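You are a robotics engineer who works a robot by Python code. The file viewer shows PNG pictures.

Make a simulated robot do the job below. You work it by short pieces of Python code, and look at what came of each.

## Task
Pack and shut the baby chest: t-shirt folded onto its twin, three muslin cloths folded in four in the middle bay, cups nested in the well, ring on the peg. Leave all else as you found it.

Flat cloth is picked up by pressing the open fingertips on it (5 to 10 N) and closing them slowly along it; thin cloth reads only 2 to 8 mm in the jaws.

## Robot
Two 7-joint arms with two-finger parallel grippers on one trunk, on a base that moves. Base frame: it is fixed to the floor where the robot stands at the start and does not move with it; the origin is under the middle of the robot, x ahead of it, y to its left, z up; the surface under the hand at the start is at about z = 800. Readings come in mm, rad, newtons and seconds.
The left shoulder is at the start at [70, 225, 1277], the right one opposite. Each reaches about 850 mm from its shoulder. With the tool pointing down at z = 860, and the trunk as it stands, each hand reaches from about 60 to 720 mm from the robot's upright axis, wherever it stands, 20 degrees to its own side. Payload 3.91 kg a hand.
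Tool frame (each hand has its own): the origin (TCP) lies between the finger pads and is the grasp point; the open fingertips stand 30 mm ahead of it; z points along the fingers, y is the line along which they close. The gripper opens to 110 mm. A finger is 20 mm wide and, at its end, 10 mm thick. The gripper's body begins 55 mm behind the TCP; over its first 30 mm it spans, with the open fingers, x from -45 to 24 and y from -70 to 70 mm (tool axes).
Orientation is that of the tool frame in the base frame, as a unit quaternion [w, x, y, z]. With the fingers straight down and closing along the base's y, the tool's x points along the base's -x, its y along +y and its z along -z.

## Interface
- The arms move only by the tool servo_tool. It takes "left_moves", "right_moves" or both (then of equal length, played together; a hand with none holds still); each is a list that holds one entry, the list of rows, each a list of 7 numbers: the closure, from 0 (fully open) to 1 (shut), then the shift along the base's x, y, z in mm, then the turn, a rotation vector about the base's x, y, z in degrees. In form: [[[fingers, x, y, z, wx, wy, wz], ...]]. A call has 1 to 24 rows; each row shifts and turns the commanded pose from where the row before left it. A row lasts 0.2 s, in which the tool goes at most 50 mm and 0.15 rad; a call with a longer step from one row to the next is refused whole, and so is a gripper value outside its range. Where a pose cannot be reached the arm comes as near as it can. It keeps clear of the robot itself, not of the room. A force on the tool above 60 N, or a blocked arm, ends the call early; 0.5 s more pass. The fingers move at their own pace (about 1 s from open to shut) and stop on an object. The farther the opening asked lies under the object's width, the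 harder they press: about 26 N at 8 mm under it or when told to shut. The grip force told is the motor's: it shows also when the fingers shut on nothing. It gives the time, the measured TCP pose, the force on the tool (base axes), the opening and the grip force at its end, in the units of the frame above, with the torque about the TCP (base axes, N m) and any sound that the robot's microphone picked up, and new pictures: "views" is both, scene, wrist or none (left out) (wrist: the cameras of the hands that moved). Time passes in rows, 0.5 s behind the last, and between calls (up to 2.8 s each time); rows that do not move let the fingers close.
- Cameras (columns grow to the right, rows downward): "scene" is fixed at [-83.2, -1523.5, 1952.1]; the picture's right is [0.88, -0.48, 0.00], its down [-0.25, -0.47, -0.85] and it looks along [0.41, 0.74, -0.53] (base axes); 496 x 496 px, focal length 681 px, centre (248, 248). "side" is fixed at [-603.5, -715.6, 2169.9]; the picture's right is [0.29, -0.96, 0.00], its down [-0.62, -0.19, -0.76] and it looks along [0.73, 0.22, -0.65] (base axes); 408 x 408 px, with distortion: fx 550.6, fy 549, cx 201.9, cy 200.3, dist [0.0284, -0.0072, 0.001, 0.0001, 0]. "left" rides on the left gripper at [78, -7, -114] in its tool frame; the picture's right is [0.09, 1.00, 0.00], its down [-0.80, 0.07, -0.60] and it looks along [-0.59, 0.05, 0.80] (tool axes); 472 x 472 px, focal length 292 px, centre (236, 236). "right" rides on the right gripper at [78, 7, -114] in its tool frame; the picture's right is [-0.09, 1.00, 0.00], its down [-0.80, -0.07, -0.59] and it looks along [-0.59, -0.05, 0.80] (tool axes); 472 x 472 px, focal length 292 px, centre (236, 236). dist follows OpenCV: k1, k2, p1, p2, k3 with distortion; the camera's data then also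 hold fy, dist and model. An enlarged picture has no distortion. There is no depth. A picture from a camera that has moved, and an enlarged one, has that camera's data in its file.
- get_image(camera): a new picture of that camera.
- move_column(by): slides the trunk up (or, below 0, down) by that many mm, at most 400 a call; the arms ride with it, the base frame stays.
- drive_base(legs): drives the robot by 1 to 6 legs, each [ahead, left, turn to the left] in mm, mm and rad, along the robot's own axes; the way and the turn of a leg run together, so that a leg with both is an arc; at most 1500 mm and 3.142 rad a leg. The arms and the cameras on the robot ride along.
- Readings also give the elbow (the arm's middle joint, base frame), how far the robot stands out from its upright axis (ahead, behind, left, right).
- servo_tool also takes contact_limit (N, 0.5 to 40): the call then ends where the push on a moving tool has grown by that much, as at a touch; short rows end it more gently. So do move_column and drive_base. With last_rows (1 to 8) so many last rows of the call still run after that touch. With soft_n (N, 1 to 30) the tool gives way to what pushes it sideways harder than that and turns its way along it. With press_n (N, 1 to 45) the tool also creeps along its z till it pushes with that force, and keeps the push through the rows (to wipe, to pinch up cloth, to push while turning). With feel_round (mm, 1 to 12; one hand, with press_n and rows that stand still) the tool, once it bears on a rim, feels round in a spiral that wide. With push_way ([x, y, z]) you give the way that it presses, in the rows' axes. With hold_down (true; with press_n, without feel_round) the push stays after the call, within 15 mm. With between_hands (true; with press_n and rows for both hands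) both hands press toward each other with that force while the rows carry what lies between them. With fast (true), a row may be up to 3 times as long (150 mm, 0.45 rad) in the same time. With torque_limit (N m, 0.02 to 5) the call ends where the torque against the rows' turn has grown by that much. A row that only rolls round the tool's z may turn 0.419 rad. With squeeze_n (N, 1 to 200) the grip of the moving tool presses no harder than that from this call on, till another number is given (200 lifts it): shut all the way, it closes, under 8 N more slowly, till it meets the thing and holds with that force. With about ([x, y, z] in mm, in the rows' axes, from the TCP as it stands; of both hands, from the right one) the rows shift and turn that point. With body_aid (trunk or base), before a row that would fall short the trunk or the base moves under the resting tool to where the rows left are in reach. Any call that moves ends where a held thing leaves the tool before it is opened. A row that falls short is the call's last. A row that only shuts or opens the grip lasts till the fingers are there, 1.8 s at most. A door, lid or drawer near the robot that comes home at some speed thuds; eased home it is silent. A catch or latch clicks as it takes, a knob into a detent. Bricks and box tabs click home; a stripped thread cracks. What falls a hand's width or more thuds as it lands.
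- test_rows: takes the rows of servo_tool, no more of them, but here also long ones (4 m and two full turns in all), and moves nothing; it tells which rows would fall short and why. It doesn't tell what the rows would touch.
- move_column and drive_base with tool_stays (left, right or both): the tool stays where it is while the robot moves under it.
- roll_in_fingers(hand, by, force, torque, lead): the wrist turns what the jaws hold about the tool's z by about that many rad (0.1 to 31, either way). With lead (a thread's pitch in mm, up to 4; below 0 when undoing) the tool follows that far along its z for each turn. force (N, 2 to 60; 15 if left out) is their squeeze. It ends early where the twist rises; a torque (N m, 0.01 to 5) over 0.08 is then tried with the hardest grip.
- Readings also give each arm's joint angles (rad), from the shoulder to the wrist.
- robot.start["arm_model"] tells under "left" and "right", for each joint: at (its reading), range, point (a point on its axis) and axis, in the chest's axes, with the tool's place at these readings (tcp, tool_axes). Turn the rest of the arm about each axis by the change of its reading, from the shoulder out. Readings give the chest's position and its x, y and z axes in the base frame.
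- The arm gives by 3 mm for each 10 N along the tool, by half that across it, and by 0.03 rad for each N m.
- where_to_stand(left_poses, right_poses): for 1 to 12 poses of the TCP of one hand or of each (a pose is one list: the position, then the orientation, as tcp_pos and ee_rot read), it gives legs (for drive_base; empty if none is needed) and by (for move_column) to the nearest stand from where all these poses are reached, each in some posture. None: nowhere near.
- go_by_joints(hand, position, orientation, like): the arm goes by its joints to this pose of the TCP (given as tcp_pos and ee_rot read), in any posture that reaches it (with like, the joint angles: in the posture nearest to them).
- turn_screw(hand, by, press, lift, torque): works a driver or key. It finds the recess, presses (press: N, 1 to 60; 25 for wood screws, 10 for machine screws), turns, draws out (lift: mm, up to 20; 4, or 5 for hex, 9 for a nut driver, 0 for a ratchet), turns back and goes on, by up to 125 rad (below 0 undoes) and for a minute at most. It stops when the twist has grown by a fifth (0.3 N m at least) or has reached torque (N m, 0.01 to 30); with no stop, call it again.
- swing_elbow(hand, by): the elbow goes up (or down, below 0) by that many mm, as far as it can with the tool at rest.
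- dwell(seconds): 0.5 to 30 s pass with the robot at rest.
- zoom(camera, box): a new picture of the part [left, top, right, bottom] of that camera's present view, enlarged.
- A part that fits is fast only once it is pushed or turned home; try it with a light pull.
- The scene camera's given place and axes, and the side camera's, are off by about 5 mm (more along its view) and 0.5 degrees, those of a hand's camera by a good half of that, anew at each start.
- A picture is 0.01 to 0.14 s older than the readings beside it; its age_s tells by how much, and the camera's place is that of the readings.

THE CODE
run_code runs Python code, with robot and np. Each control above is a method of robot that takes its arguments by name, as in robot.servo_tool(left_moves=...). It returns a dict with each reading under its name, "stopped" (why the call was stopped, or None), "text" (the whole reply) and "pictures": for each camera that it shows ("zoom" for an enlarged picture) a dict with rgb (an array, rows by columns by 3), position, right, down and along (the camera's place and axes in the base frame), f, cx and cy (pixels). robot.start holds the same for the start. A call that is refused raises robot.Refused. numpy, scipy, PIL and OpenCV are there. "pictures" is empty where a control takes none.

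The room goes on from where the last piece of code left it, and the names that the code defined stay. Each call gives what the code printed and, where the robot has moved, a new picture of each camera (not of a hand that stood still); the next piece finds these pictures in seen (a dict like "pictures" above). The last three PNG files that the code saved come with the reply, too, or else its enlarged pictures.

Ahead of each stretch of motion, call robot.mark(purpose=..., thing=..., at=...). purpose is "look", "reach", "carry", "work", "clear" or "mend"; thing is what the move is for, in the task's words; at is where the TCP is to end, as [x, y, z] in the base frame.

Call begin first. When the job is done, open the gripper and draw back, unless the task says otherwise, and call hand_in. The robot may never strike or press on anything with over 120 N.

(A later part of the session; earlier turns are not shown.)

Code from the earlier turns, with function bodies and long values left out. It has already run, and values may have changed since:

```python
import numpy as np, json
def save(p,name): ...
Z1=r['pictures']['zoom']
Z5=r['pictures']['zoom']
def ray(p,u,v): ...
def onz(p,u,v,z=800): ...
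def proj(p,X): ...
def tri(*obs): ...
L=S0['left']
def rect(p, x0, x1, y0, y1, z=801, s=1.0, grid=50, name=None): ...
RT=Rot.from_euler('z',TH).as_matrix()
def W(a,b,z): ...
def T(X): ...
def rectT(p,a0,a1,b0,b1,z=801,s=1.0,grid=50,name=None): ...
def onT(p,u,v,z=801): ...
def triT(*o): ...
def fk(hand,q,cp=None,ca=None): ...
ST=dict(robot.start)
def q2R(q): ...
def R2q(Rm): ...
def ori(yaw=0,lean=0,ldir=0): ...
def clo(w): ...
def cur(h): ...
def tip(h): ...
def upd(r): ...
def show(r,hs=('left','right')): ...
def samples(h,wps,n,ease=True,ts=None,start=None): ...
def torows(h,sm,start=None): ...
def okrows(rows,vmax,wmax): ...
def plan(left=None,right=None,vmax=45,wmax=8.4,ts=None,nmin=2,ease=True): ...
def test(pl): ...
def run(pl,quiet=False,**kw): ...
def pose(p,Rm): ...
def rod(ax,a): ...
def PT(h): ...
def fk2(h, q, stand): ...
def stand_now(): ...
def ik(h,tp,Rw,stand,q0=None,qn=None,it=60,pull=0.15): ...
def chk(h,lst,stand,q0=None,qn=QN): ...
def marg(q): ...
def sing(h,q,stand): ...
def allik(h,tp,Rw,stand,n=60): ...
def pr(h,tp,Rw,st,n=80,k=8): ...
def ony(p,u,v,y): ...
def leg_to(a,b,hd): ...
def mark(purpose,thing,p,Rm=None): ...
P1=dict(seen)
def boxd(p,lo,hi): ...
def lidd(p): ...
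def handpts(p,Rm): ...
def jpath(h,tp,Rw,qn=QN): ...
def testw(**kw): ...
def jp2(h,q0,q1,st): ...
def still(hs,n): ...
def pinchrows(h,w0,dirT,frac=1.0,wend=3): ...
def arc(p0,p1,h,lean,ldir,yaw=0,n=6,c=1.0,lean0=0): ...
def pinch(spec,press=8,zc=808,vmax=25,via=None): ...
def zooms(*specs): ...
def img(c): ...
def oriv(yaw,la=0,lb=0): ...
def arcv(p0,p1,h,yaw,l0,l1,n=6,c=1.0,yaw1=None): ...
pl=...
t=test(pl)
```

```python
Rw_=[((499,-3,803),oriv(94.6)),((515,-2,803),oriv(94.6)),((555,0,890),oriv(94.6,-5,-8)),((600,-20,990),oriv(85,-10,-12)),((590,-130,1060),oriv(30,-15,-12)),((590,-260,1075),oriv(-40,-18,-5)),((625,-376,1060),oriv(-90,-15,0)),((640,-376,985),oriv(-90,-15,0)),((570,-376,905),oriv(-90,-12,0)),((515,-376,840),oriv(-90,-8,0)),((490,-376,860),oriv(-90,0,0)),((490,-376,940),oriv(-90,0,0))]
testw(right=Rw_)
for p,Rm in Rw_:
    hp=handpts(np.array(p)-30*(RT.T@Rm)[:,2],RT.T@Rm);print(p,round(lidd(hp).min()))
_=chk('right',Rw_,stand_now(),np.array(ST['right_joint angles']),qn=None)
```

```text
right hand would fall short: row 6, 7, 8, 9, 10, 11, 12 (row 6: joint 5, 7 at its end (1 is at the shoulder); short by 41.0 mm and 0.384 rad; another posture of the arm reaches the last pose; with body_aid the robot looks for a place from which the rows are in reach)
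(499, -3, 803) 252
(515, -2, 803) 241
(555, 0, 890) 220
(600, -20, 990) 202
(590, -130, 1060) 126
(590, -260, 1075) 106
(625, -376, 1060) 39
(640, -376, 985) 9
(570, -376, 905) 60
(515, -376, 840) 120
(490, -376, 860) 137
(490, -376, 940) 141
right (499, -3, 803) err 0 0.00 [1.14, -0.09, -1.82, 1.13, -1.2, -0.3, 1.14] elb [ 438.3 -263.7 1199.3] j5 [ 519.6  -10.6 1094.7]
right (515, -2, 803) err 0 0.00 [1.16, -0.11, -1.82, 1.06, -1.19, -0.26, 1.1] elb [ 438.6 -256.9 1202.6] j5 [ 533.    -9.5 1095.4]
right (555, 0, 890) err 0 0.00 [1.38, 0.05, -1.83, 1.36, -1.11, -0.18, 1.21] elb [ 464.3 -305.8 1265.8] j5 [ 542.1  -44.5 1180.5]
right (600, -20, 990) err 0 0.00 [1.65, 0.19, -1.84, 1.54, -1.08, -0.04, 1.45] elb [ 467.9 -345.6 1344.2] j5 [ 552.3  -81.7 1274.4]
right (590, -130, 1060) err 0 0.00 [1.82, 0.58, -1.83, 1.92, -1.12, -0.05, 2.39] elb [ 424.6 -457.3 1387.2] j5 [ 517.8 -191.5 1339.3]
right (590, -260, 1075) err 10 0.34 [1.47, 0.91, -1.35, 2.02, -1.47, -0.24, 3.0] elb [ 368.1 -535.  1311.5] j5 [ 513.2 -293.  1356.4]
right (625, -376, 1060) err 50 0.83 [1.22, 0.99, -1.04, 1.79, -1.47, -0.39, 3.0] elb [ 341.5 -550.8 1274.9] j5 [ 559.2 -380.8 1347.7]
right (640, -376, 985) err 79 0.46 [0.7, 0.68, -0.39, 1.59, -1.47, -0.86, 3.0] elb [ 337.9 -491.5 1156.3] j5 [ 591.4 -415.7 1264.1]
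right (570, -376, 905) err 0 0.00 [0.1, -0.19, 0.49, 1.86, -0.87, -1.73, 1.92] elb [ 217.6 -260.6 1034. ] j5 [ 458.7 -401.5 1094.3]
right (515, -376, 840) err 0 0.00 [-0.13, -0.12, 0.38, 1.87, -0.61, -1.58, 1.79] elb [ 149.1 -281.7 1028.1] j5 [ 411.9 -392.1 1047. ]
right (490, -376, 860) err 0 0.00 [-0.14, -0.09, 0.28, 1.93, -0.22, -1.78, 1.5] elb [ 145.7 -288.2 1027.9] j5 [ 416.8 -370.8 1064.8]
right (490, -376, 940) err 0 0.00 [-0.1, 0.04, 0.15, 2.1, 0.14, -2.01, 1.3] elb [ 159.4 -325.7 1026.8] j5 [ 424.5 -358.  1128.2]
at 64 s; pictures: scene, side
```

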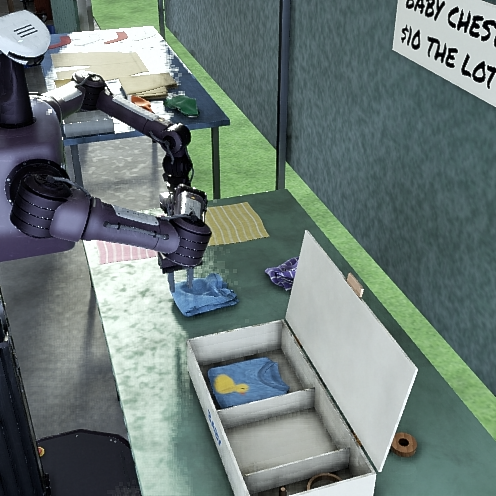

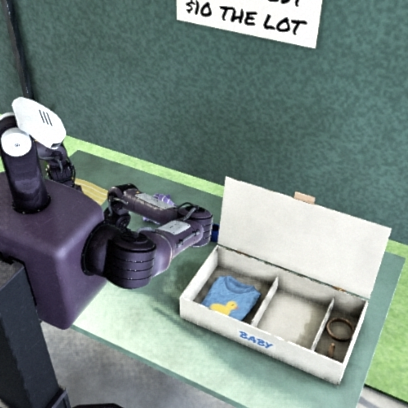

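```python
def handpts(p,Rm,w=110):
    y1=w/2+10
    loc=[(x,y,30) for x in(-10,10) for y in(-y1,y1)]+[(x,y,-10) for x in(-10,10) for y in(-y1-5,y1+5)]+[(x,y,z) for x in(-45,24) for y in(-70,0,70) for z in(-55,-110)]+[(105,y,-114) for y in(-25,25)]+[(80,0,-85),(80,0,-145)]+[(58*np.cos(t),58*np.sin(t),z) for t in np.arange(8)*np.pi/4 for z in(-150,-190,-240)]
    return p+np.array(loc)@Rm.T
def clear(wps,w=10):
    for x in wps:
        p,Rm=x[:2];Rt=RT.T@Rm;hp=handpts(np.array(p)-30*Rt[:,2],Rt,w);print(np.round(p),'lid',round(lidd(hp).min()),end='; ')
    print()
Rw_=[((499,-3,803),oriv(94.6)),((515,-2,803),oriv(94.6)),((555,0,890),oriv(94.6,-5,-8)),((590,-20,990),oriv(110,-10,-12)),((570,-120,1055),oriv(175,-15,-12)),((580,-260,1070),oriv(240,-18,-8)),((625,-376,1055),oriv(270,-15,0)),((640,-376,985),oriv(270,-15,0)),((570,-376,905),oriv(270,-12,0)),((515,-376,840),oriv(270,-8,0)),((490,-376,860),oriv(270,0,0)),((490,-376,940),oriv(270,0,0))]
t=testw(right=Rw_);clear(Rw_)
_=chk('right',Rw_,stand_now(),np.array(ST['right_joint angles']),qn=None)
```

```text
every row is in reach
[499  -3 803] lid 231; [515  -2 803] lid 221; [555   0 890] lid 200; [590 -20 990] lid 169; [ 570 -120 1055] lid 151; [ 580 -260 1070] lid 122; [ 625 -376 1055] lid 72; [ 640 -376  985] lid 43; [ 570 -376  905] lid 90; [ 515 -376  840] lid 123; [ 490 -376  860] lid 137; [ 490 -376  940] lid 154; 
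right (499, -3, 803) err 0 0.00 [1.14, -0.09, -1.82, 1.13, -1.2, -0.3, 1.14] elb [ 438.3 -263.7 1199.3] j5 [ 519.6  -10.6 1094.7]
right (515, -2, 803) err 0 0.00 [1.16, -0.11, -1.82, 1.06, -1.19, -0.26, 1.1] elb [ 438.6 -256.9 1202.6] j5 [ 533.    -9.5 1095.4]
right (555, 0, 890) err 0 0.00 [1.38, 0.05, -1.83, 1.36, -1.11, -0.18, 1.21] elb [ 464.3 -305.8 1265.8] j5 [ 542.1  -44.5 1180.5]
right (590, -20, 990) err 0 0.00 [1.67, 0.19, -1.87, 1.58, -1.06, -0.04, 1.05] elb [ 467.3 -346.7 1350.3] j5 [ 542.3  -81.6 1274.5]
right (570, -120, 1055) err 0 0.00 [1.91, 0.54, -1.94, 1.99, -1.04, -0.04, -0.03] elb [ 424.2 -446.7 1409.9] j5 [ 497.2 -181.1 1334.2]
right (580, -260, 1070) err 0 0.00 [1.98, 0.95, -1.97, 2.11, -1.14, -0.06, -1.48] elb [ 346.5 -543.3 1394. ] j5 [ 493.2 -302.4 1348.6]
right (625, -376, 1055) err 0 0.00 [1.98, 1.02, -2.05, 1.84, -1.21, -0.02, -2.34] elb [ 331.7 -555.7 1386.7] j5 [ 549.7 -377.  1340.2]
right (640, -376, 985) err 0 0.00 [1.73, 0.98, -1.97, 1.73, -1.1, -0.13, -2.42] elb [ 350.5 -548.9 1348.3] j5 [ 569.9 -383.2 1271. ]
right (570, -376, 905) err 0 0.00 [1.46, 1.09, -1.88, 1.84, -1.02, -0.3, -2.45] elb [ 324.3 -566.4 1302.9] j5 [ 522.9 -392.8 1193.3]
right (515, -376, 840) err 0 0.00 [1.22, 1.11, -1.82, 1.84, -0.94, -0.38, -2.51] elb [ 310.3 -569.2 1269.9] j5 [ 490.9 -398.3 1129.2]
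right (490, -376, 860) err 0 0.00 [1.3, 1.09, -1.84, 1.85, -1.11, -0.25, -2.43] elb [ 317.7 -567.1 1280.2] j5 [ 502.4 -390.3 1152.6]
right (490, -376, 940) err 0 0.00 [1.61, 1.16, -1.94, 2.01, -1.26, -0.13, -2.31] elb [ 307.8 -576.6 1324.4] j5 [ 497.1 -382.5 1234.4]
at 64 s; pictures: scene, side
```

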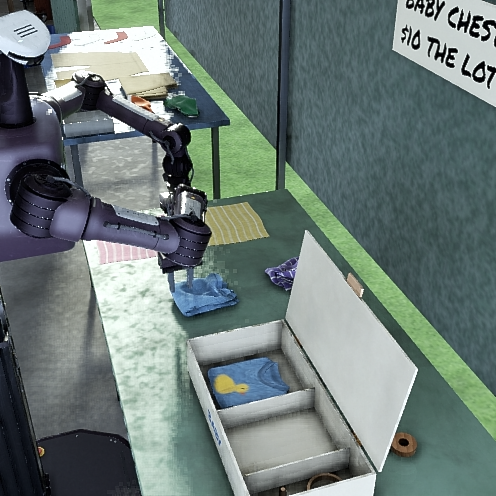

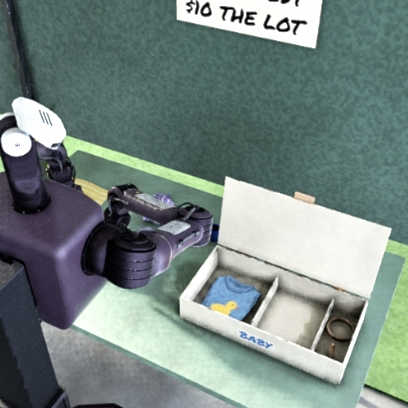

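```python
Rp=oriv(94.6,-7,0)
mark('reach','t-shirt',(499,-3,805),Rp)
pl=plan(right=[((498,-3,835),Rp,clo(44)),((499,-3,812),Rp,clo(44))],vmax=18);r=run(pl,quiet=True)
r=run(still(('right',),5),press_n=9)
z0=img('right')
r=run({'right':pinchrows('right',44,(1,0.08),wend=12)},press_n=9)
_=zooms(('right',[100,20,380,300]),('scene',[160,245,260,345]));save(z0,'z2.png')
```

```text
t 67.0 stopped None
right tip [499.7  -2.2 805.5] F [-1.7  0.2  5.9] w 43.7 gf 0.1 q [1.09, -0.04, -1.77, 1.26, -1.2, -0.52, 1.18] elb [ 435.5 -279.3 1186. ]
["right joints allow a turn about the tool's z of: [4.189, -3.142]"]
t 69.0 stopped None
right tip [515.1  -0.4 807.1] F [-1.5  0.   9.5] w 10.3 gf 25.5 q [1.1, -0.06, -1.77, 1.2, -1.2, -0.5, 1.14] elb [ 436.6 -274.  1189. ]
["right joints allow a turn about the tool's z of: [4.189, -2.967]"]
at 69 s; pictures: scene, right, side, z0.png, z1.png, z2.png
```

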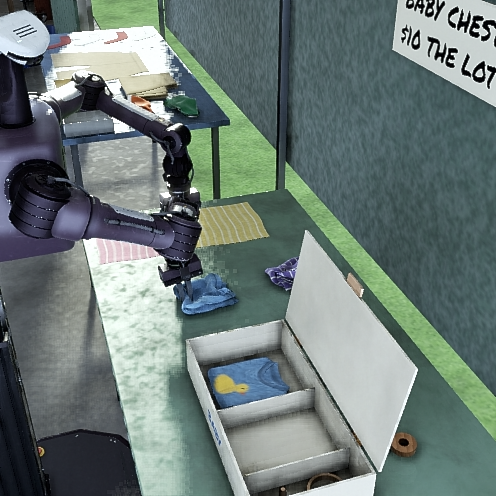

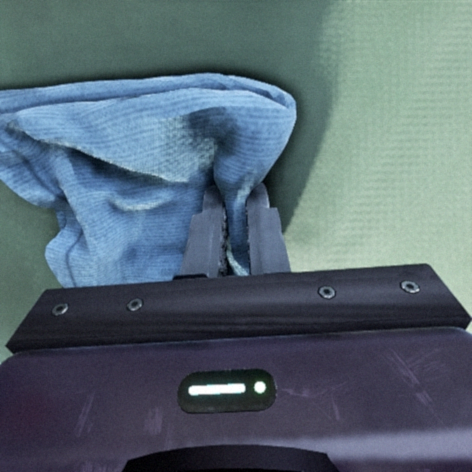

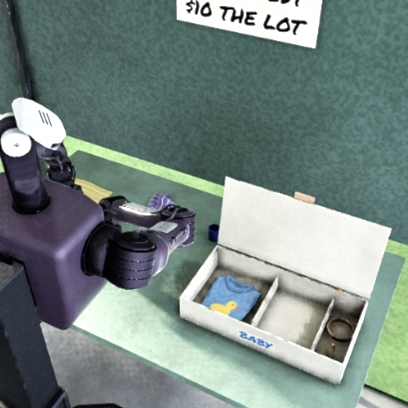

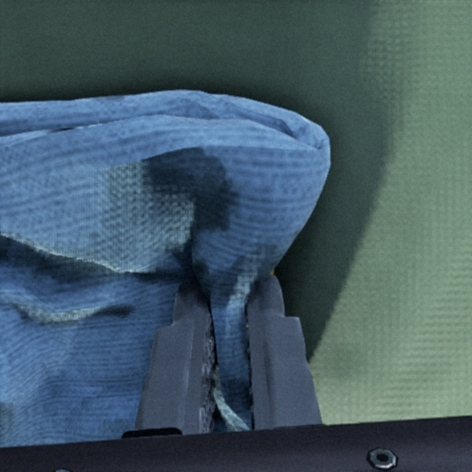

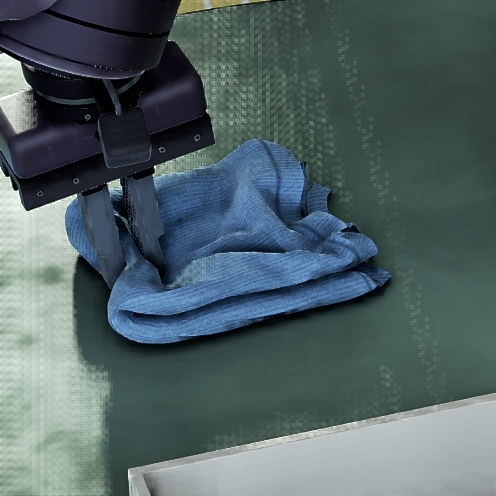

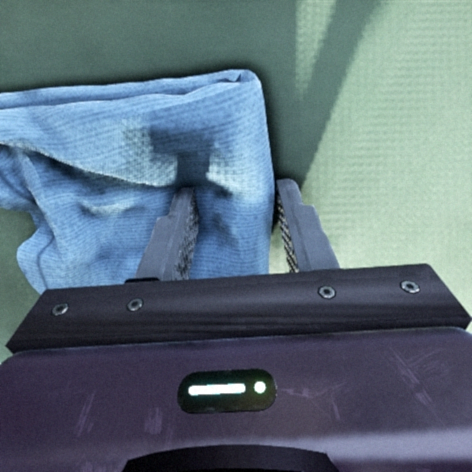

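```python
mark('carry','t-shirt',(515,-376,840),oriv(270,-8,0))
wp=[((550,2,885),oriv(94.6,-6,-6),1),((585,-15,985),oriv(110,-10,-12),1),((570,-120,1055),oriv(175,-15,-12),1),((580,-260,1075),oriv(240,-18,-8),1),((615,-376,1060),oriv(270,-15,0),1)]
pl=plan(right=wp,vmax=36,wmax=8.3);t=test(pl)
if 'every row' in t['text']:
    r=run(pl)
    z=zooms(('scene',[190,230,360,400]),('side',[170,150,300,280]))
```

```text
36 rows: every row is in reach
t 77.7 stopped None
right tip [ 616.3 -378.5 1056.7] F [ 0.   1.7 -1.7] w 8.4 gf 20.4 q [1.95, 1.07, -1.99, 1.9, -1.26, -0.05, -2.33] elb [ 322.9 -564.9 1379. ]
["right joints allow a turn about the tool's z of: [5.411, -0.698]"]
at 78 s; pictures: scene, right, side, z0.png, z1.png
```

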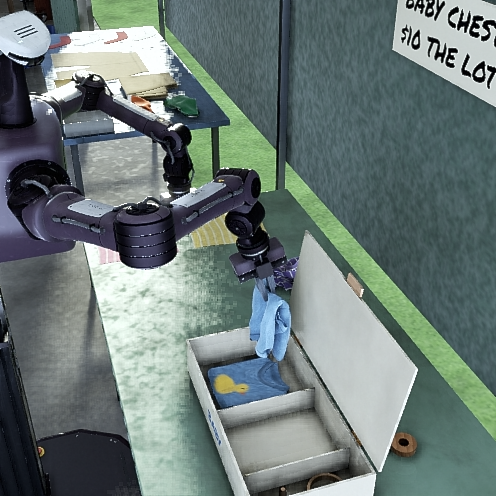

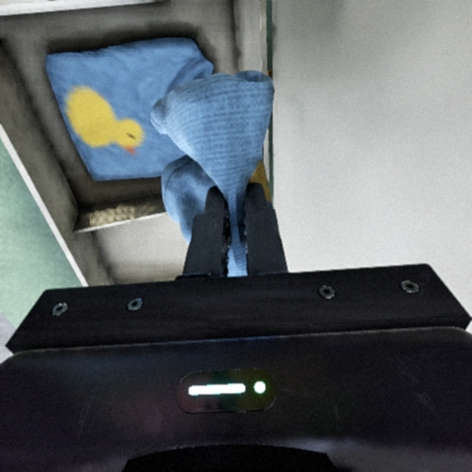

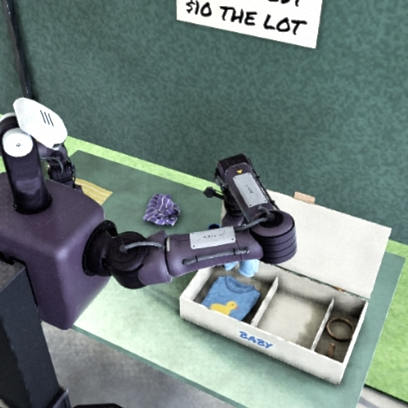

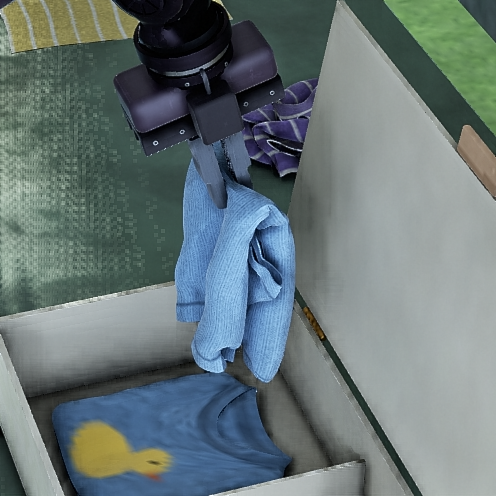

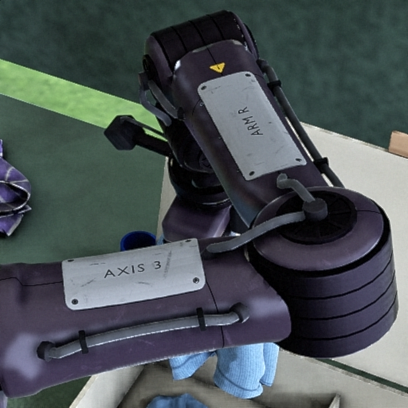

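```python
print('hem R bottom',triT((z[0],213,372),(z[1],243,397)))
print('hem L bottom',triT((z[0],180,320),(z[1],178,378)))
print('collar R bottom',triT((z[0],268,381),(z[1],268,385)))
for b in(-420,-440): 
    q=dict(z[0]);o,d=ray(q,268,381);o=T(o);d=T(d);print(o+d*(b-o[1])/d[1])
pr_=img('right')
print('eye',triT((pr_,131,136),(Z5,337,194),(P1['left'],20,17) ),triT((pr_,131,136),(Z5,337,194),(z[0],155,462)))
print('twin FL',triT((pr_,47,54),(z[0],54,408),(Z5,411,152)),'FR',triT((pr_,93,180),(Z5,301,142)))
print('twin BL',triT((pr_,193,40),(z[0],228,373)))
rectT(pr_,430,720,-520,-240,z=825,s=2.5,grid=20,name='m3.png')
```

```text
hem R bottom (array([ 582.1, -424.3,  929.8]), [3.9, 3.9])
hem L bottom (array([ 577.7, -357.7,  929. ]), [4.8, 4.8])
collar R bottom (array([ 622.9, -434. ,  914.7]), [6.1, 6.1])
[ 631.7 -420.   907.6]
[ 623.4 -440.   926.7]
eye (array([ 551.9, -397.6,  831.8]), [4.6, 5.0, 8.9]) (array([ 546.8, -397.3,  828.8]), [1.5, 2.3, 1.6])
twin FL (array([ 488.5, -308. ,  822.7]), [4.1, 2.3, 2.2]) FR (array([ 485.9, -443.6,  823.5]), [1.4, 1.4])
twin BL (array([ 637.6, -313.8,  825.7]), [0.9, 0.9])
at 81 s; pictures: m3.png
```

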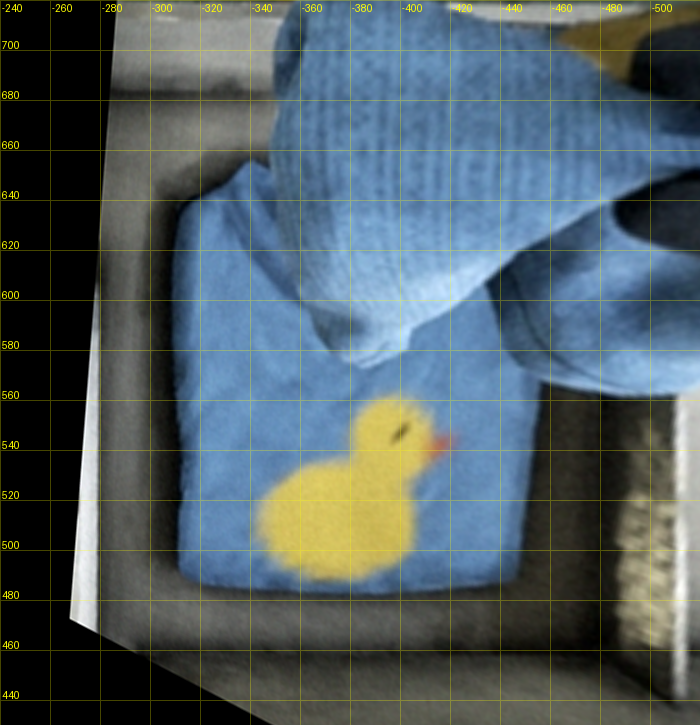

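```python
wp=[((634,-375,1020),oriv(270,-22,0),1),((660,-374,985),oriv(270,-28,0),1),((672,-374,962),oriv(270,-30,0),1),((655,-374,942),oriv(270,-30,0),1),((600,-374,900),oriv(270,-27,0),1),((550,-375,864),oriv(270,-24,0),1),((512,-376,846),oriv(270,-20,0),1)]
clear(wp)
pl=plan(right=wp,vmax=22);t=test(pl)
if 'every row' in t['text']:
    r=run(pl)
    z=zooms(('scene',[190,310,320,440]),('side',[180,230,290,340]))
    rectT(img('right'),430,720,-520,-240,z=845,s=2.5,grid=20,name='m3.png')
```

```text
[ 634 -375 1020] lid 68; [ 660 -374  985] lid 36; [ 672 -374  962] lid 20; [ 655 -374  942] lid 33; [ 600 -374  900] lid 78; [ 550 -375  864] lid 124; [ 512 -376  846] lid 150; 
16 rows: every row is in reach
t 86.4 stopped None
right tip [ 511.8 -375.7  846.6] F [ 2.4  1.6 -1. ] w 8.4 gf 19.4 q [1.44, 1.21, -2.21, 2.02, -0.56, -0.55, -2.58] elb [ 289.9 -584.9 1299. ]
["right joints allow a turn about the tool's z of: [5.76, -0.524]"]
at 87 s; pictures: scene, right, side, z0.png, z1.png, m3.png
```

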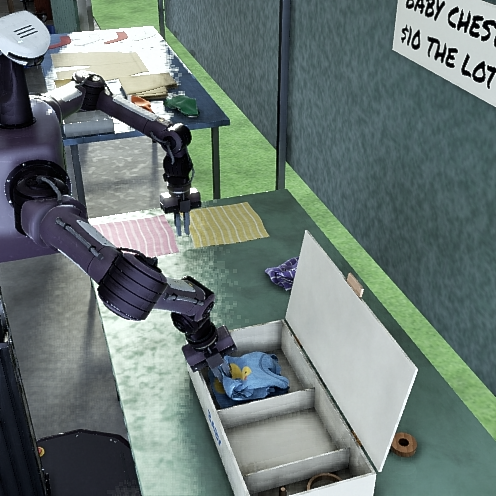

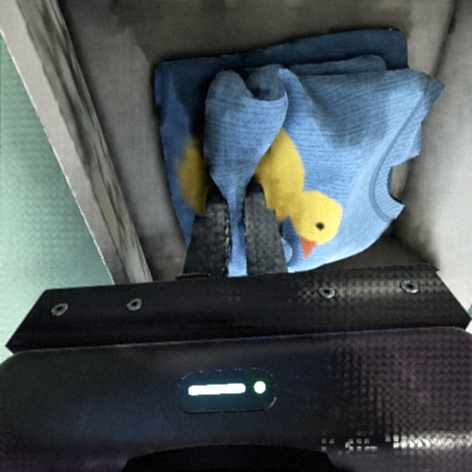

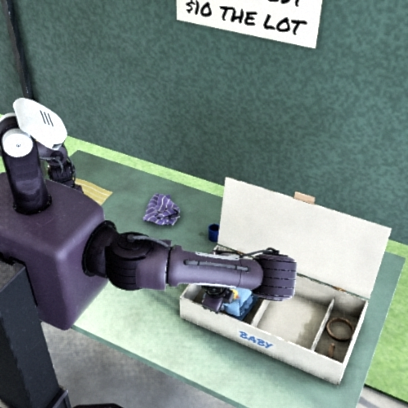

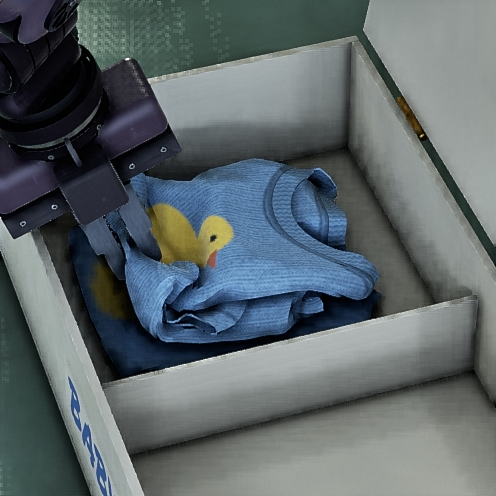

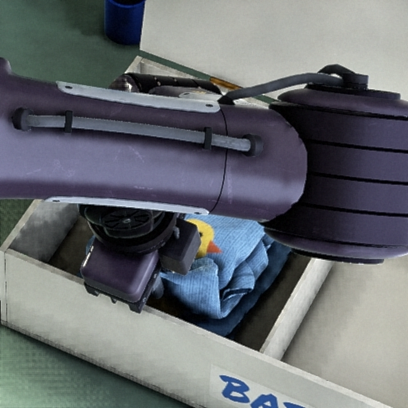

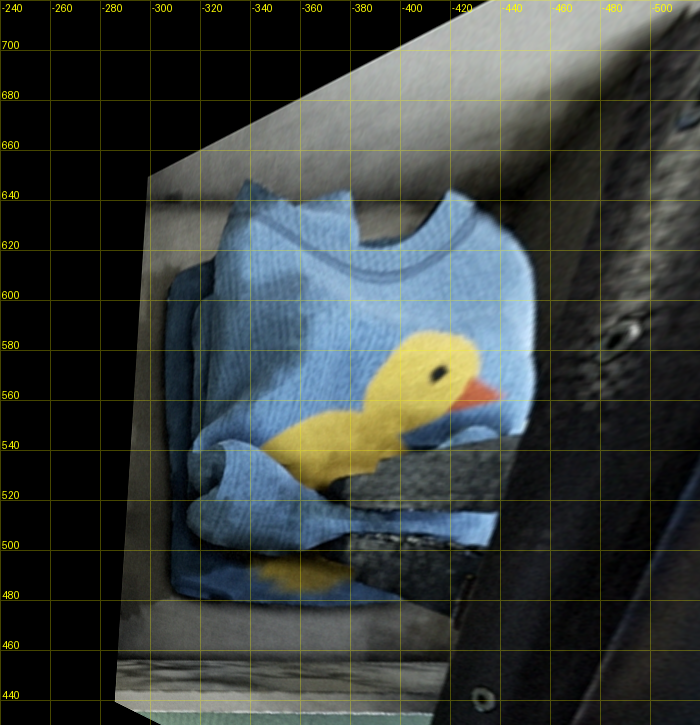

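```python
mark('clear','t-shirt',(490,-376,935),oriv(270,0,0))
wp=[((507,-376,849),oriv(270,-8,0),clo(36)),((494,-376,856),oriv(270,2,0),clo(36)),((490,-376,880),oriv(270,4,0),clo(36)),((490,-374,935),oriv(270,0,0),clo(36))]
pl=plan(right=wp,vmax=26,wmax=5,ts=[0.42,0.6,0.78,1],nmin=12);t=test(pl)
if 'every row' in t['text']:
    r=run(pl)
    z=zooms(('scene',[190,310,320,440]),('side',[180,240,290,350]))
    rectT(img('right'),430,720,-520,-240,z=850,s=2.5,grid=20,name='m3.png')
```

```text
13 rows: every row is in reach
t 90.0 stopped None
right tip [ 489.9 -373.8  935. ] F [-0.2  0.8 -0.6] w 36.2 gf 0.1 q [1.7, 1.13, -2.07, 2.03, -1.21, -0.12, -2.28] elb [ 314.5 -574.5 1336. ]
["right joints allow a turn about the tool's z of: [5.236, -0.698]"]
at 90 s; pictures: scene, right, side, z0.png, z1.png, m3.png
```

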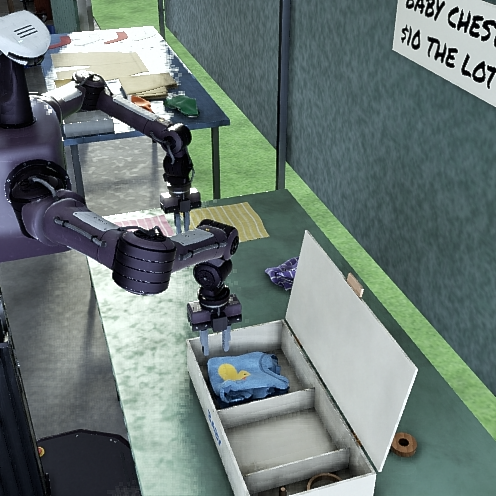

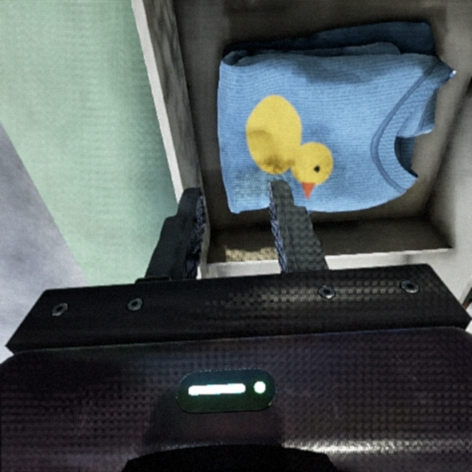

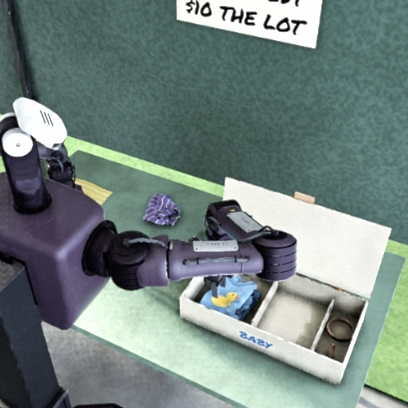

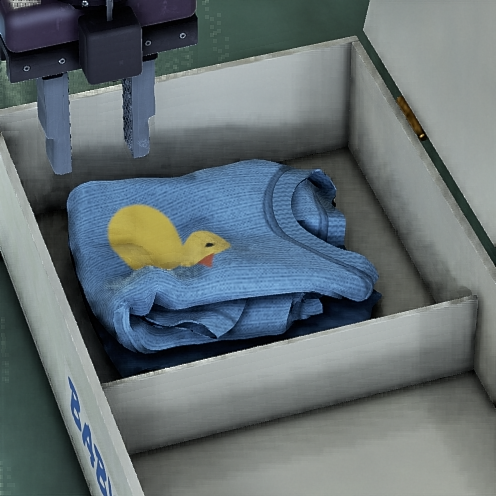

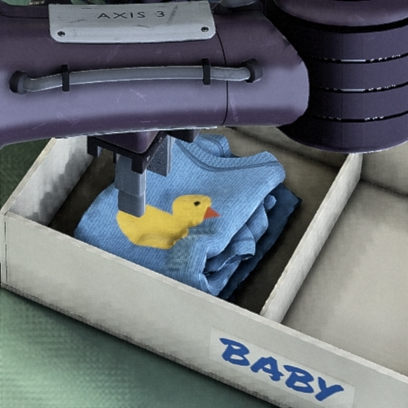

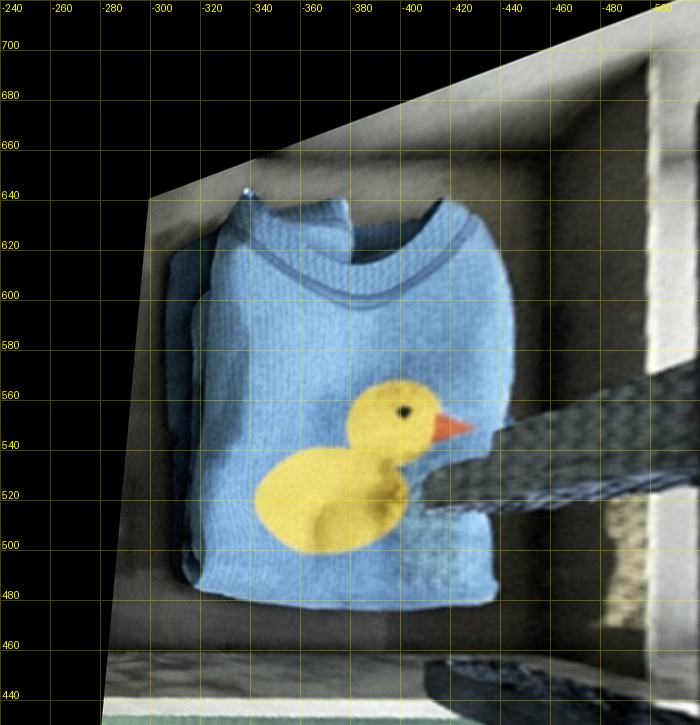

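```python
pr_=seen['right']
print('eye',triT((z[0],210,245),(z[1],197,204),(pr_,317,168)))
print('beak',triT((z[0],211,269),(z[1],218,215),(pr_,307,198)))
print('collar tip L',triT((z[0],337,183),(pr_,455,72)))
print('FR corner',triT((z[0],122,297),(z[1],195,280),(pr_,232,211)))
rectT(P1['left'],550,1050,-350,560,z=801,s=1.1,grid=50,name='m1.png')
rectT(Z1,270,900,150,600,z=801,s=1.4,grid=25,name='m2.png')
rectT(L,270,900,150,600,z=801,s=1.4,grid=25,name='m3.png')
```

```text
eye (array([ 550.4, -394.4,  863.3]), [3.3, 4.2, 1.3])
beak (array([ 543.2, -417.3,  867.8]), [2.3, 3.2, 1.3])
collar tip L (array([ 653. , -340. ,  840.7]), [2.6, 2.6])
FR corner (array([ 481.6, -425.3,  865.8]), [7.4, 7.6, 1.1])
at 90 s; pictures: m1.png, m2.png, m3.png
```

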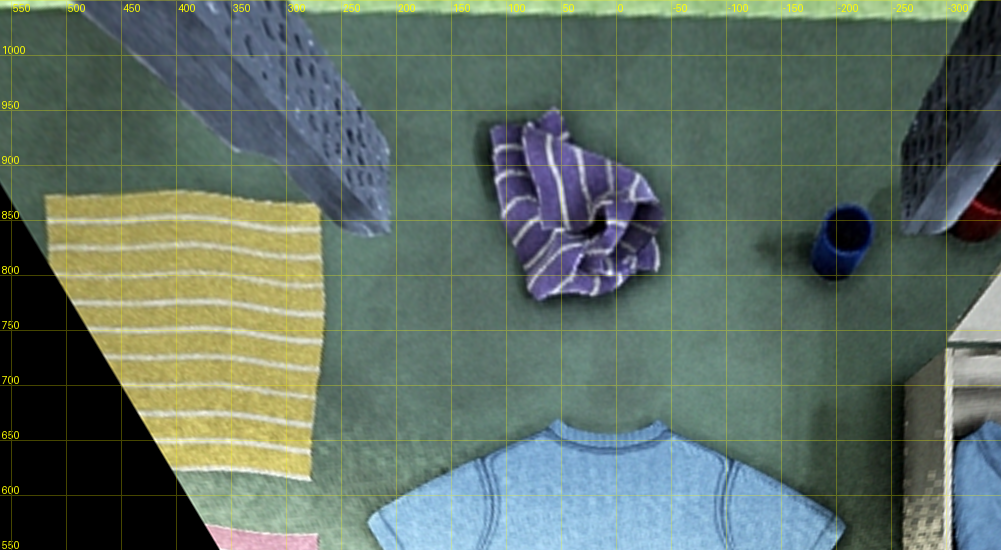

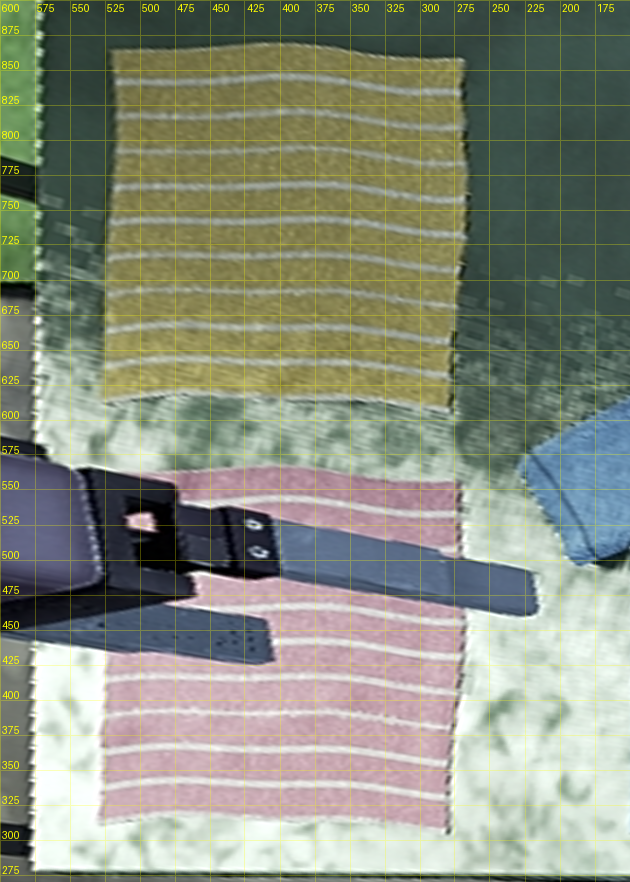

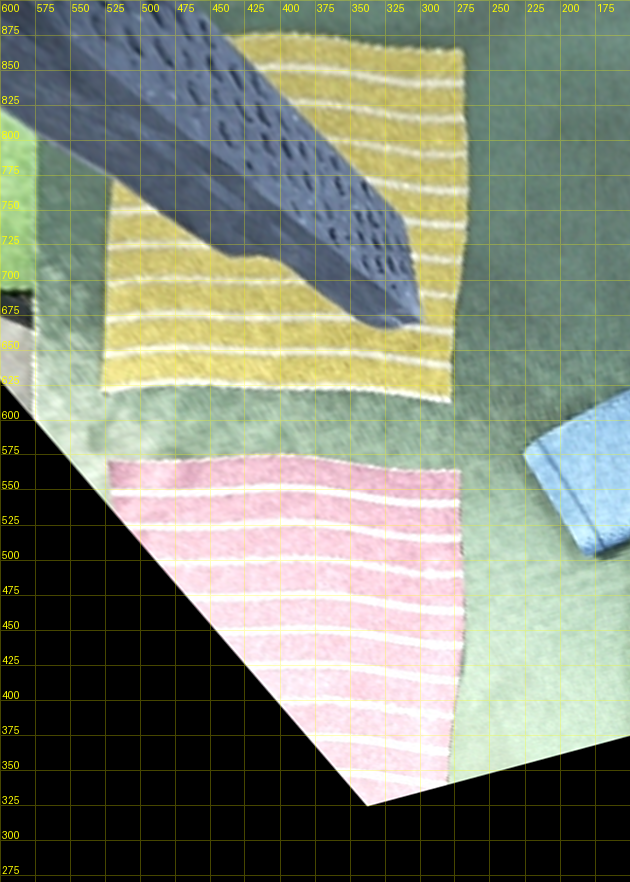

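```python
def testat(stand,**kw):
    s=stand_now();d=np.array([s[0]-stand[0],s[1]-stand[1],0])
    return testw(**{h:[(np.array(w[0])+d,w[1]) for w in wps] for h,wps in kw.items()})
for b0 in(200,260):
    s=stand_now();off=np.array([0,b0-s[1],0])
    Lw=[(tip('left')+off+[0,-30,0],oriv(-130)),((550,397,860),oriv(-180)),((550,397,801),oriv(-180)),((550,390,930),oriv(-180)),((550,300,900),oriv(-180,0,-5)),((550,b0-45,812),oriv(-180,0,-12)),((550,b0-80,830),oriv(-180,0,0)),((480,b0+30,870),oriv(-130,0,8)),((440,b0+47,803),oriv(-90,0,16))]
    Rw_=[((400,b0-150,930),oriv(225)),((330,400,860),oriv(180)),((330,400,801),oriv(180)),((330,393,930),oriv(180)),((330,303,900),oriv(180,0,-5)),((330,b0-42,812),oriv(180,0,-15)),((330,b0-80,830),oriv(180,0,0)),((400,b0-70,870),oriv(130,0,-10)),((440,b0-47,803),oriv(90,0,-16))]
    print(b0);testat((100,b0),left=Lw,right=Rw_)
```

```text
200
right hand would fall short: row 2, 3, 4 (row 2: the arm would meet the robot's body; short by 57.0 mm and 0.122 rad; another posture of the arm reaches the last pose; with body_aid the robot looks for a place from which the rows are in reach)
260
every row is in reach
at 90 s; pictures: scene, side
```

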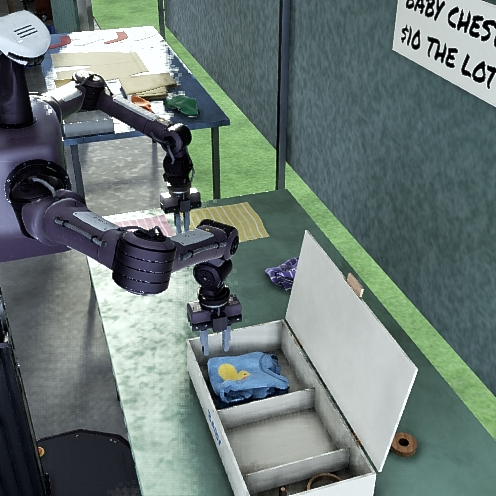

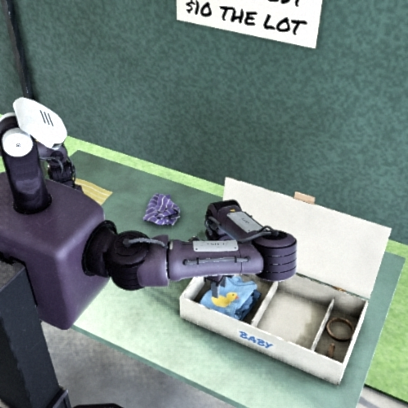

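```python
mark('reach','pink muslin cloth',(550,397,800))
r=upd(robot.drive_base(legs=[leg_to(100,260,0)]));show(r);print(stand_now())
pl=plan(left=[((555,470,885),oriv(-135),clo(25)),((550,397,845),oriv(-180),clo(36))],right=[((400,150,925),oriv(228),clo(36)),((330,402,845),oriv(180),clo(36))],ts=[0.5,1]);t=test(pl)
if 'every row' in t['text'] and not r['stopped']:
    r=run(pl)
    rectT(img('left'),290,620,240,560,z=801,s=2.2,grid=20,name='m2.png')
    rectT(img('right'),290,620,240,560,z=801,s=2.2,grid=20,name='m3.png')
```

```text
t 92.5 stopped None
left tip [566.7 540.6 905.3] F [-0.3  1.1 -2.2] w 13.4 gf 0.1 q [1.5, 1.02, -1.91, 1.71, -1.13, -0.02, 0.75] elb [ 354.6  730.9 1309. ]
right tip [488.8 -31.2 934. ] F [ 0.1  0.9 -1.1] w 36.2 gf 0.0 q [1.7, 1.13, -2.07, 2.03, -1.2, -0.12, -2.28] elb [ 310.8 -228.  1336. ]
[]
(np.float64(107.7654708699503), np.float64(264.8721451723036), np.float64(-0.5278318713809812), 1327.1)
15 rows: every row is in reach
t 96.6 stopped None
left tip [549.7 400.3 844. ] F [-0.5  1.2  0.2] w 35.5 gf 0.1 q [1.5, 0.52, -2.11, 1.65, -0.99, -0.11, -0.44] elb [ 447.2  619.1 1296. ]
right tip [330.3 404.3 844.8] F [ 0.2  1.2 -0.8] w 36.2 gf 0.2 q [1.23, -0.34, -1.98, 1.52, -1.26, -0.31, 0.29] elb [ 432.4  151.6 1226. ]
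["left joints allow a turn about the tool's z of: [2.793, -3.665]", "right joints allow a turn about the tool's z of: [2.793, -0.175]"]
at 97 s; pictures: scene, right, left, side, m2.png, m3.png
```

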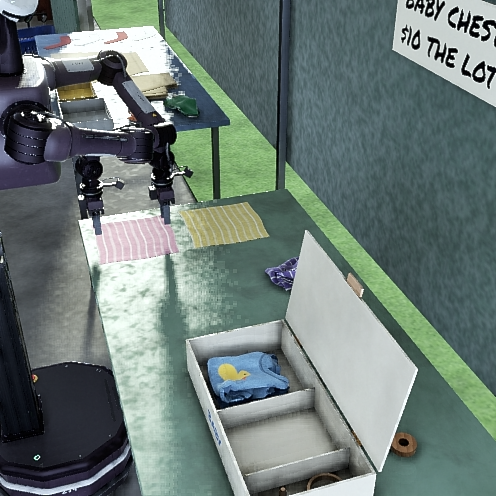

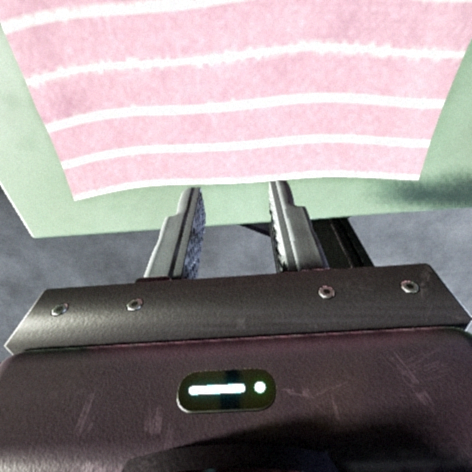

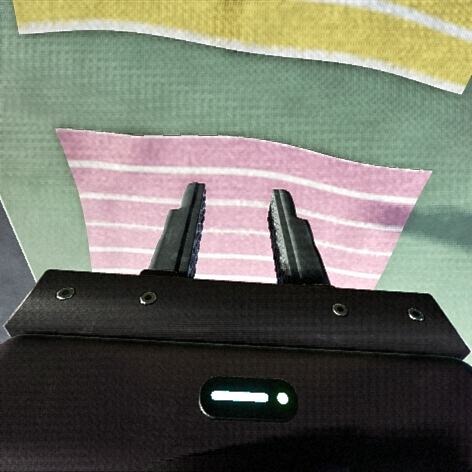

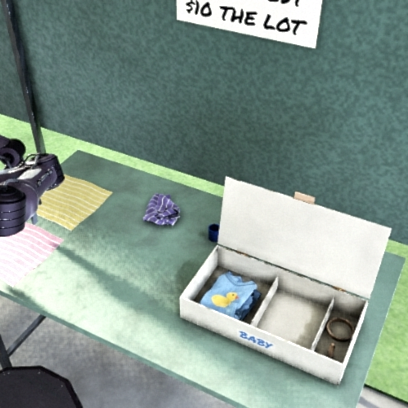

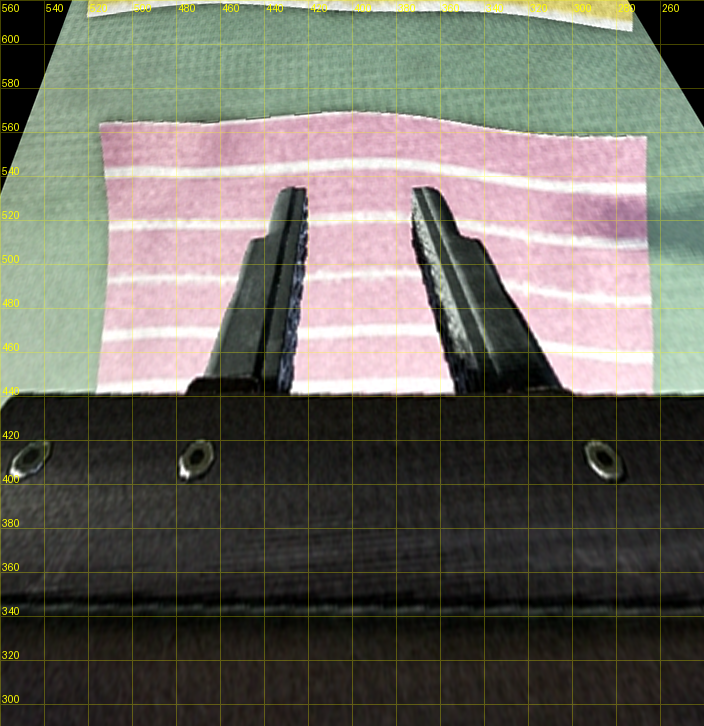

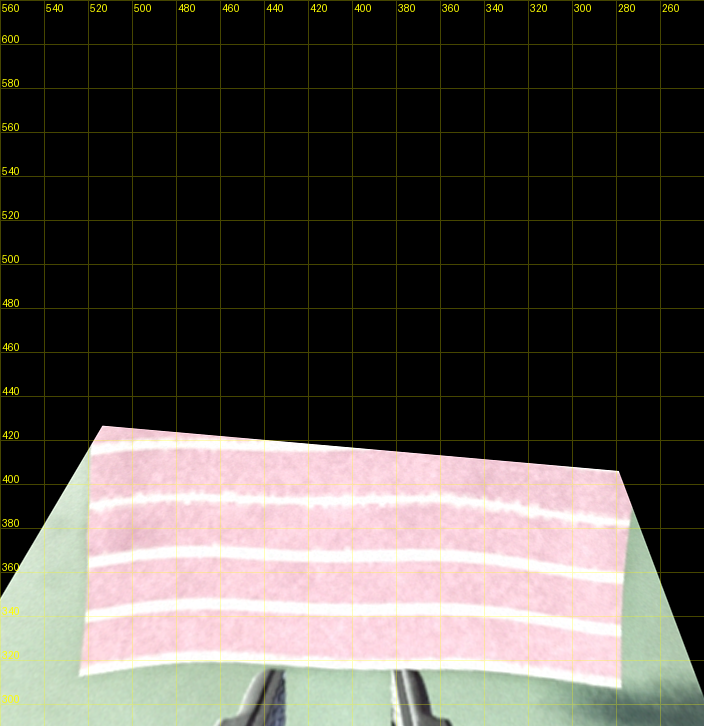

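```python
mark('reach','pink muslin cloth',(553,391.5,800))
r=pinch({'left':(553,391.5,oriv(-182),36,(0,1),0),'right':(332,400.5,oriv(178),36,(0,1),0)},zc=806)
_=zooms(('left',[120,80,360,320]),('right',[120,60,360,300]))
```

```text
5 rows: every row is in reach
left pressed [552.8 391.2 801.6] [1.5, 1.2, 4.4]
right pressed [331.8 400.6 801.2] [-1.1, -0.2, 7.0]
t 106.9 stopped None
left tip [552.9 390.7 801.5] F [-2.   0.5  9.5] w 2.4 gf 26.3 q [1.4, 0.43, -2.14, 1.5, -0.93, -0.11, -0.52] elb [ 453.3  595.8 1270. ]
right tip [331.5 400.4 801.2] F [ 0.5 -0.2  5.8] w 3.4 gf 3.4 q [1.12, -0.32, -2.04, 1.41, -1.19, -0.36, 0.21] elb [ 420.9  147.6 1199. ]
["left joints allow a turn about the tool's z of: [2.618, -3.84]", "right joints allow a turn about the tool's z of: [3.142, 0.0]"]
at 107 s; pictures: scene, right, left, side, z0.png, z1.png
```

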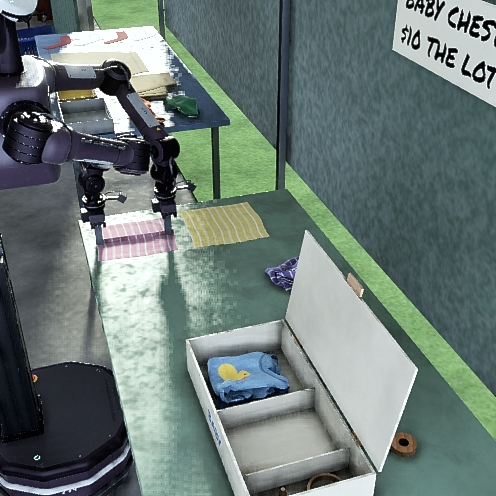

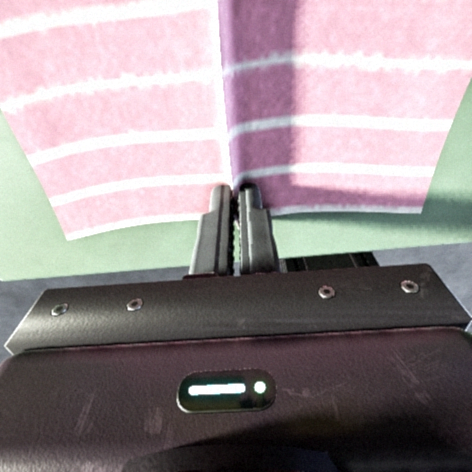

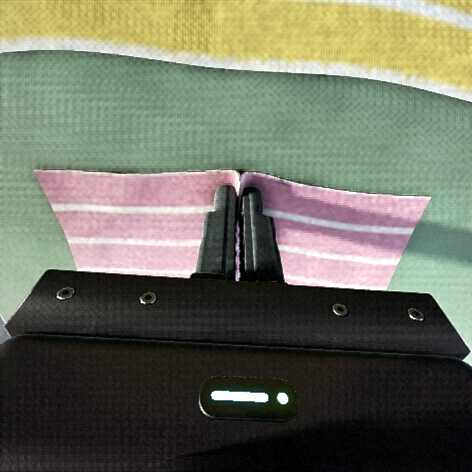

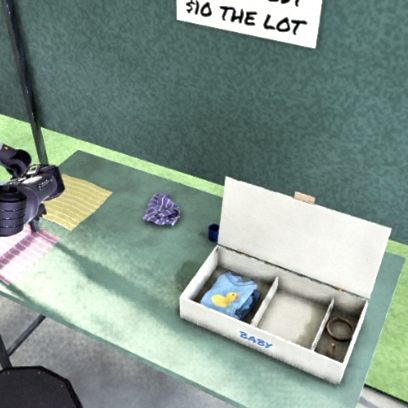

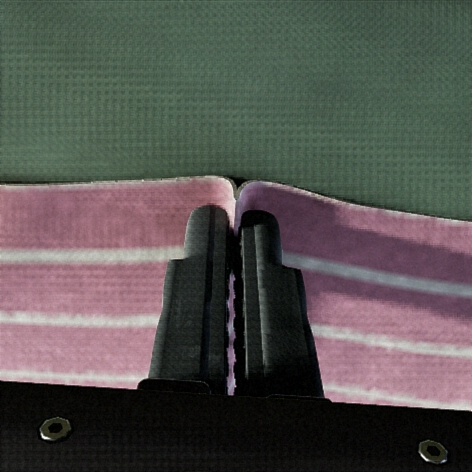

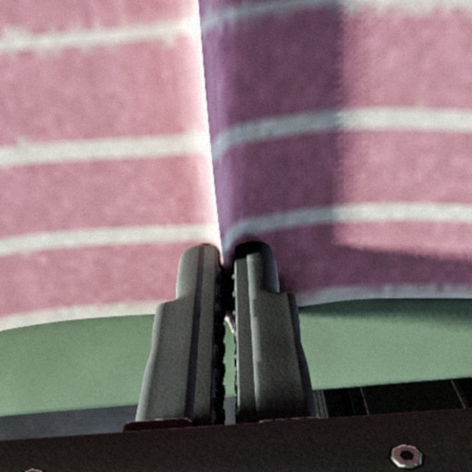

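```python
def laypath(p0,yaw0,pe,yaw1,lean,top=930,ztouch=905,drag=30,zend=813):
    """lift from p0, lay along the horizontal direction toward pe; lean: (la,lb) at the end"""
    p0=np.array(p0[:2],float);pe=np.array(pe,float);u=np.array(lean,float)/np.linalg.norm(lean);lean=np.array(lean,float)
    run_=ztouch-zend;pt=pe-u*(run_+drag)
    pts=[(p0+(pt-p0)*0.05,870,0,0.1),(p0+(pt-u*25-p0)*0.5,top,0,0.5),(pt-u*12,top-8,0.1,0.9),(pt+u*14,ztouch-16,0.3,1),(pt+u*(run_*0.62),ztouch-run_*0.66,0.7,1),(pt+u*(run_+5),zend+4,0.95,1),(pe,zend,1,1)]
    return [((*p,zz),oriv(yaw0+(yaw1-yaw0)*fy,*(lean*f)),1) for p,zz,f,fy in pts]
def tsof(wp,p0):
    P=np.array([p0]+[w[0] for w in wp]);t=np.cumsum(np.linalg.norm(np.diff(P,axis=0),axis=1));return t/t[-1]
mark('work','pink muslin cloth',(564,215,813),oriv(-180,0,-14))
Lw=laypath(tip('left'),-182,(564,215),-180,(0,-14));Rw_=laypath(tip('right'),178,(342,215),180,(0,-18))
pl=plan(left=Lw,right=Rw_,vmax=24,ts=tsof(Lw,tip('left')));t=test(pl)
if 'every row' in t['text']:
    r=run(pl)
    z=zooms(('scene',[80,200,220,340]))
    rectT(img('left'),290,620,150,420,z=803,s=2.2,grid=20,name='m2.png')
    rectT(img('right'),290,620,150,420,z=803,s=2.2,grid=20,name='m3.png')
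```

```text
20 rows: left hand would fall short: row 20 (row 20: the arm would meet the robot's body; short by 7.0 mm and 0.0 rad; the last pose is in reach with the trunk moved by -50.0 mm; with body_aid the robot looks for a place from which the rows are in reach)
at 107 s; pictures: scene, side
```

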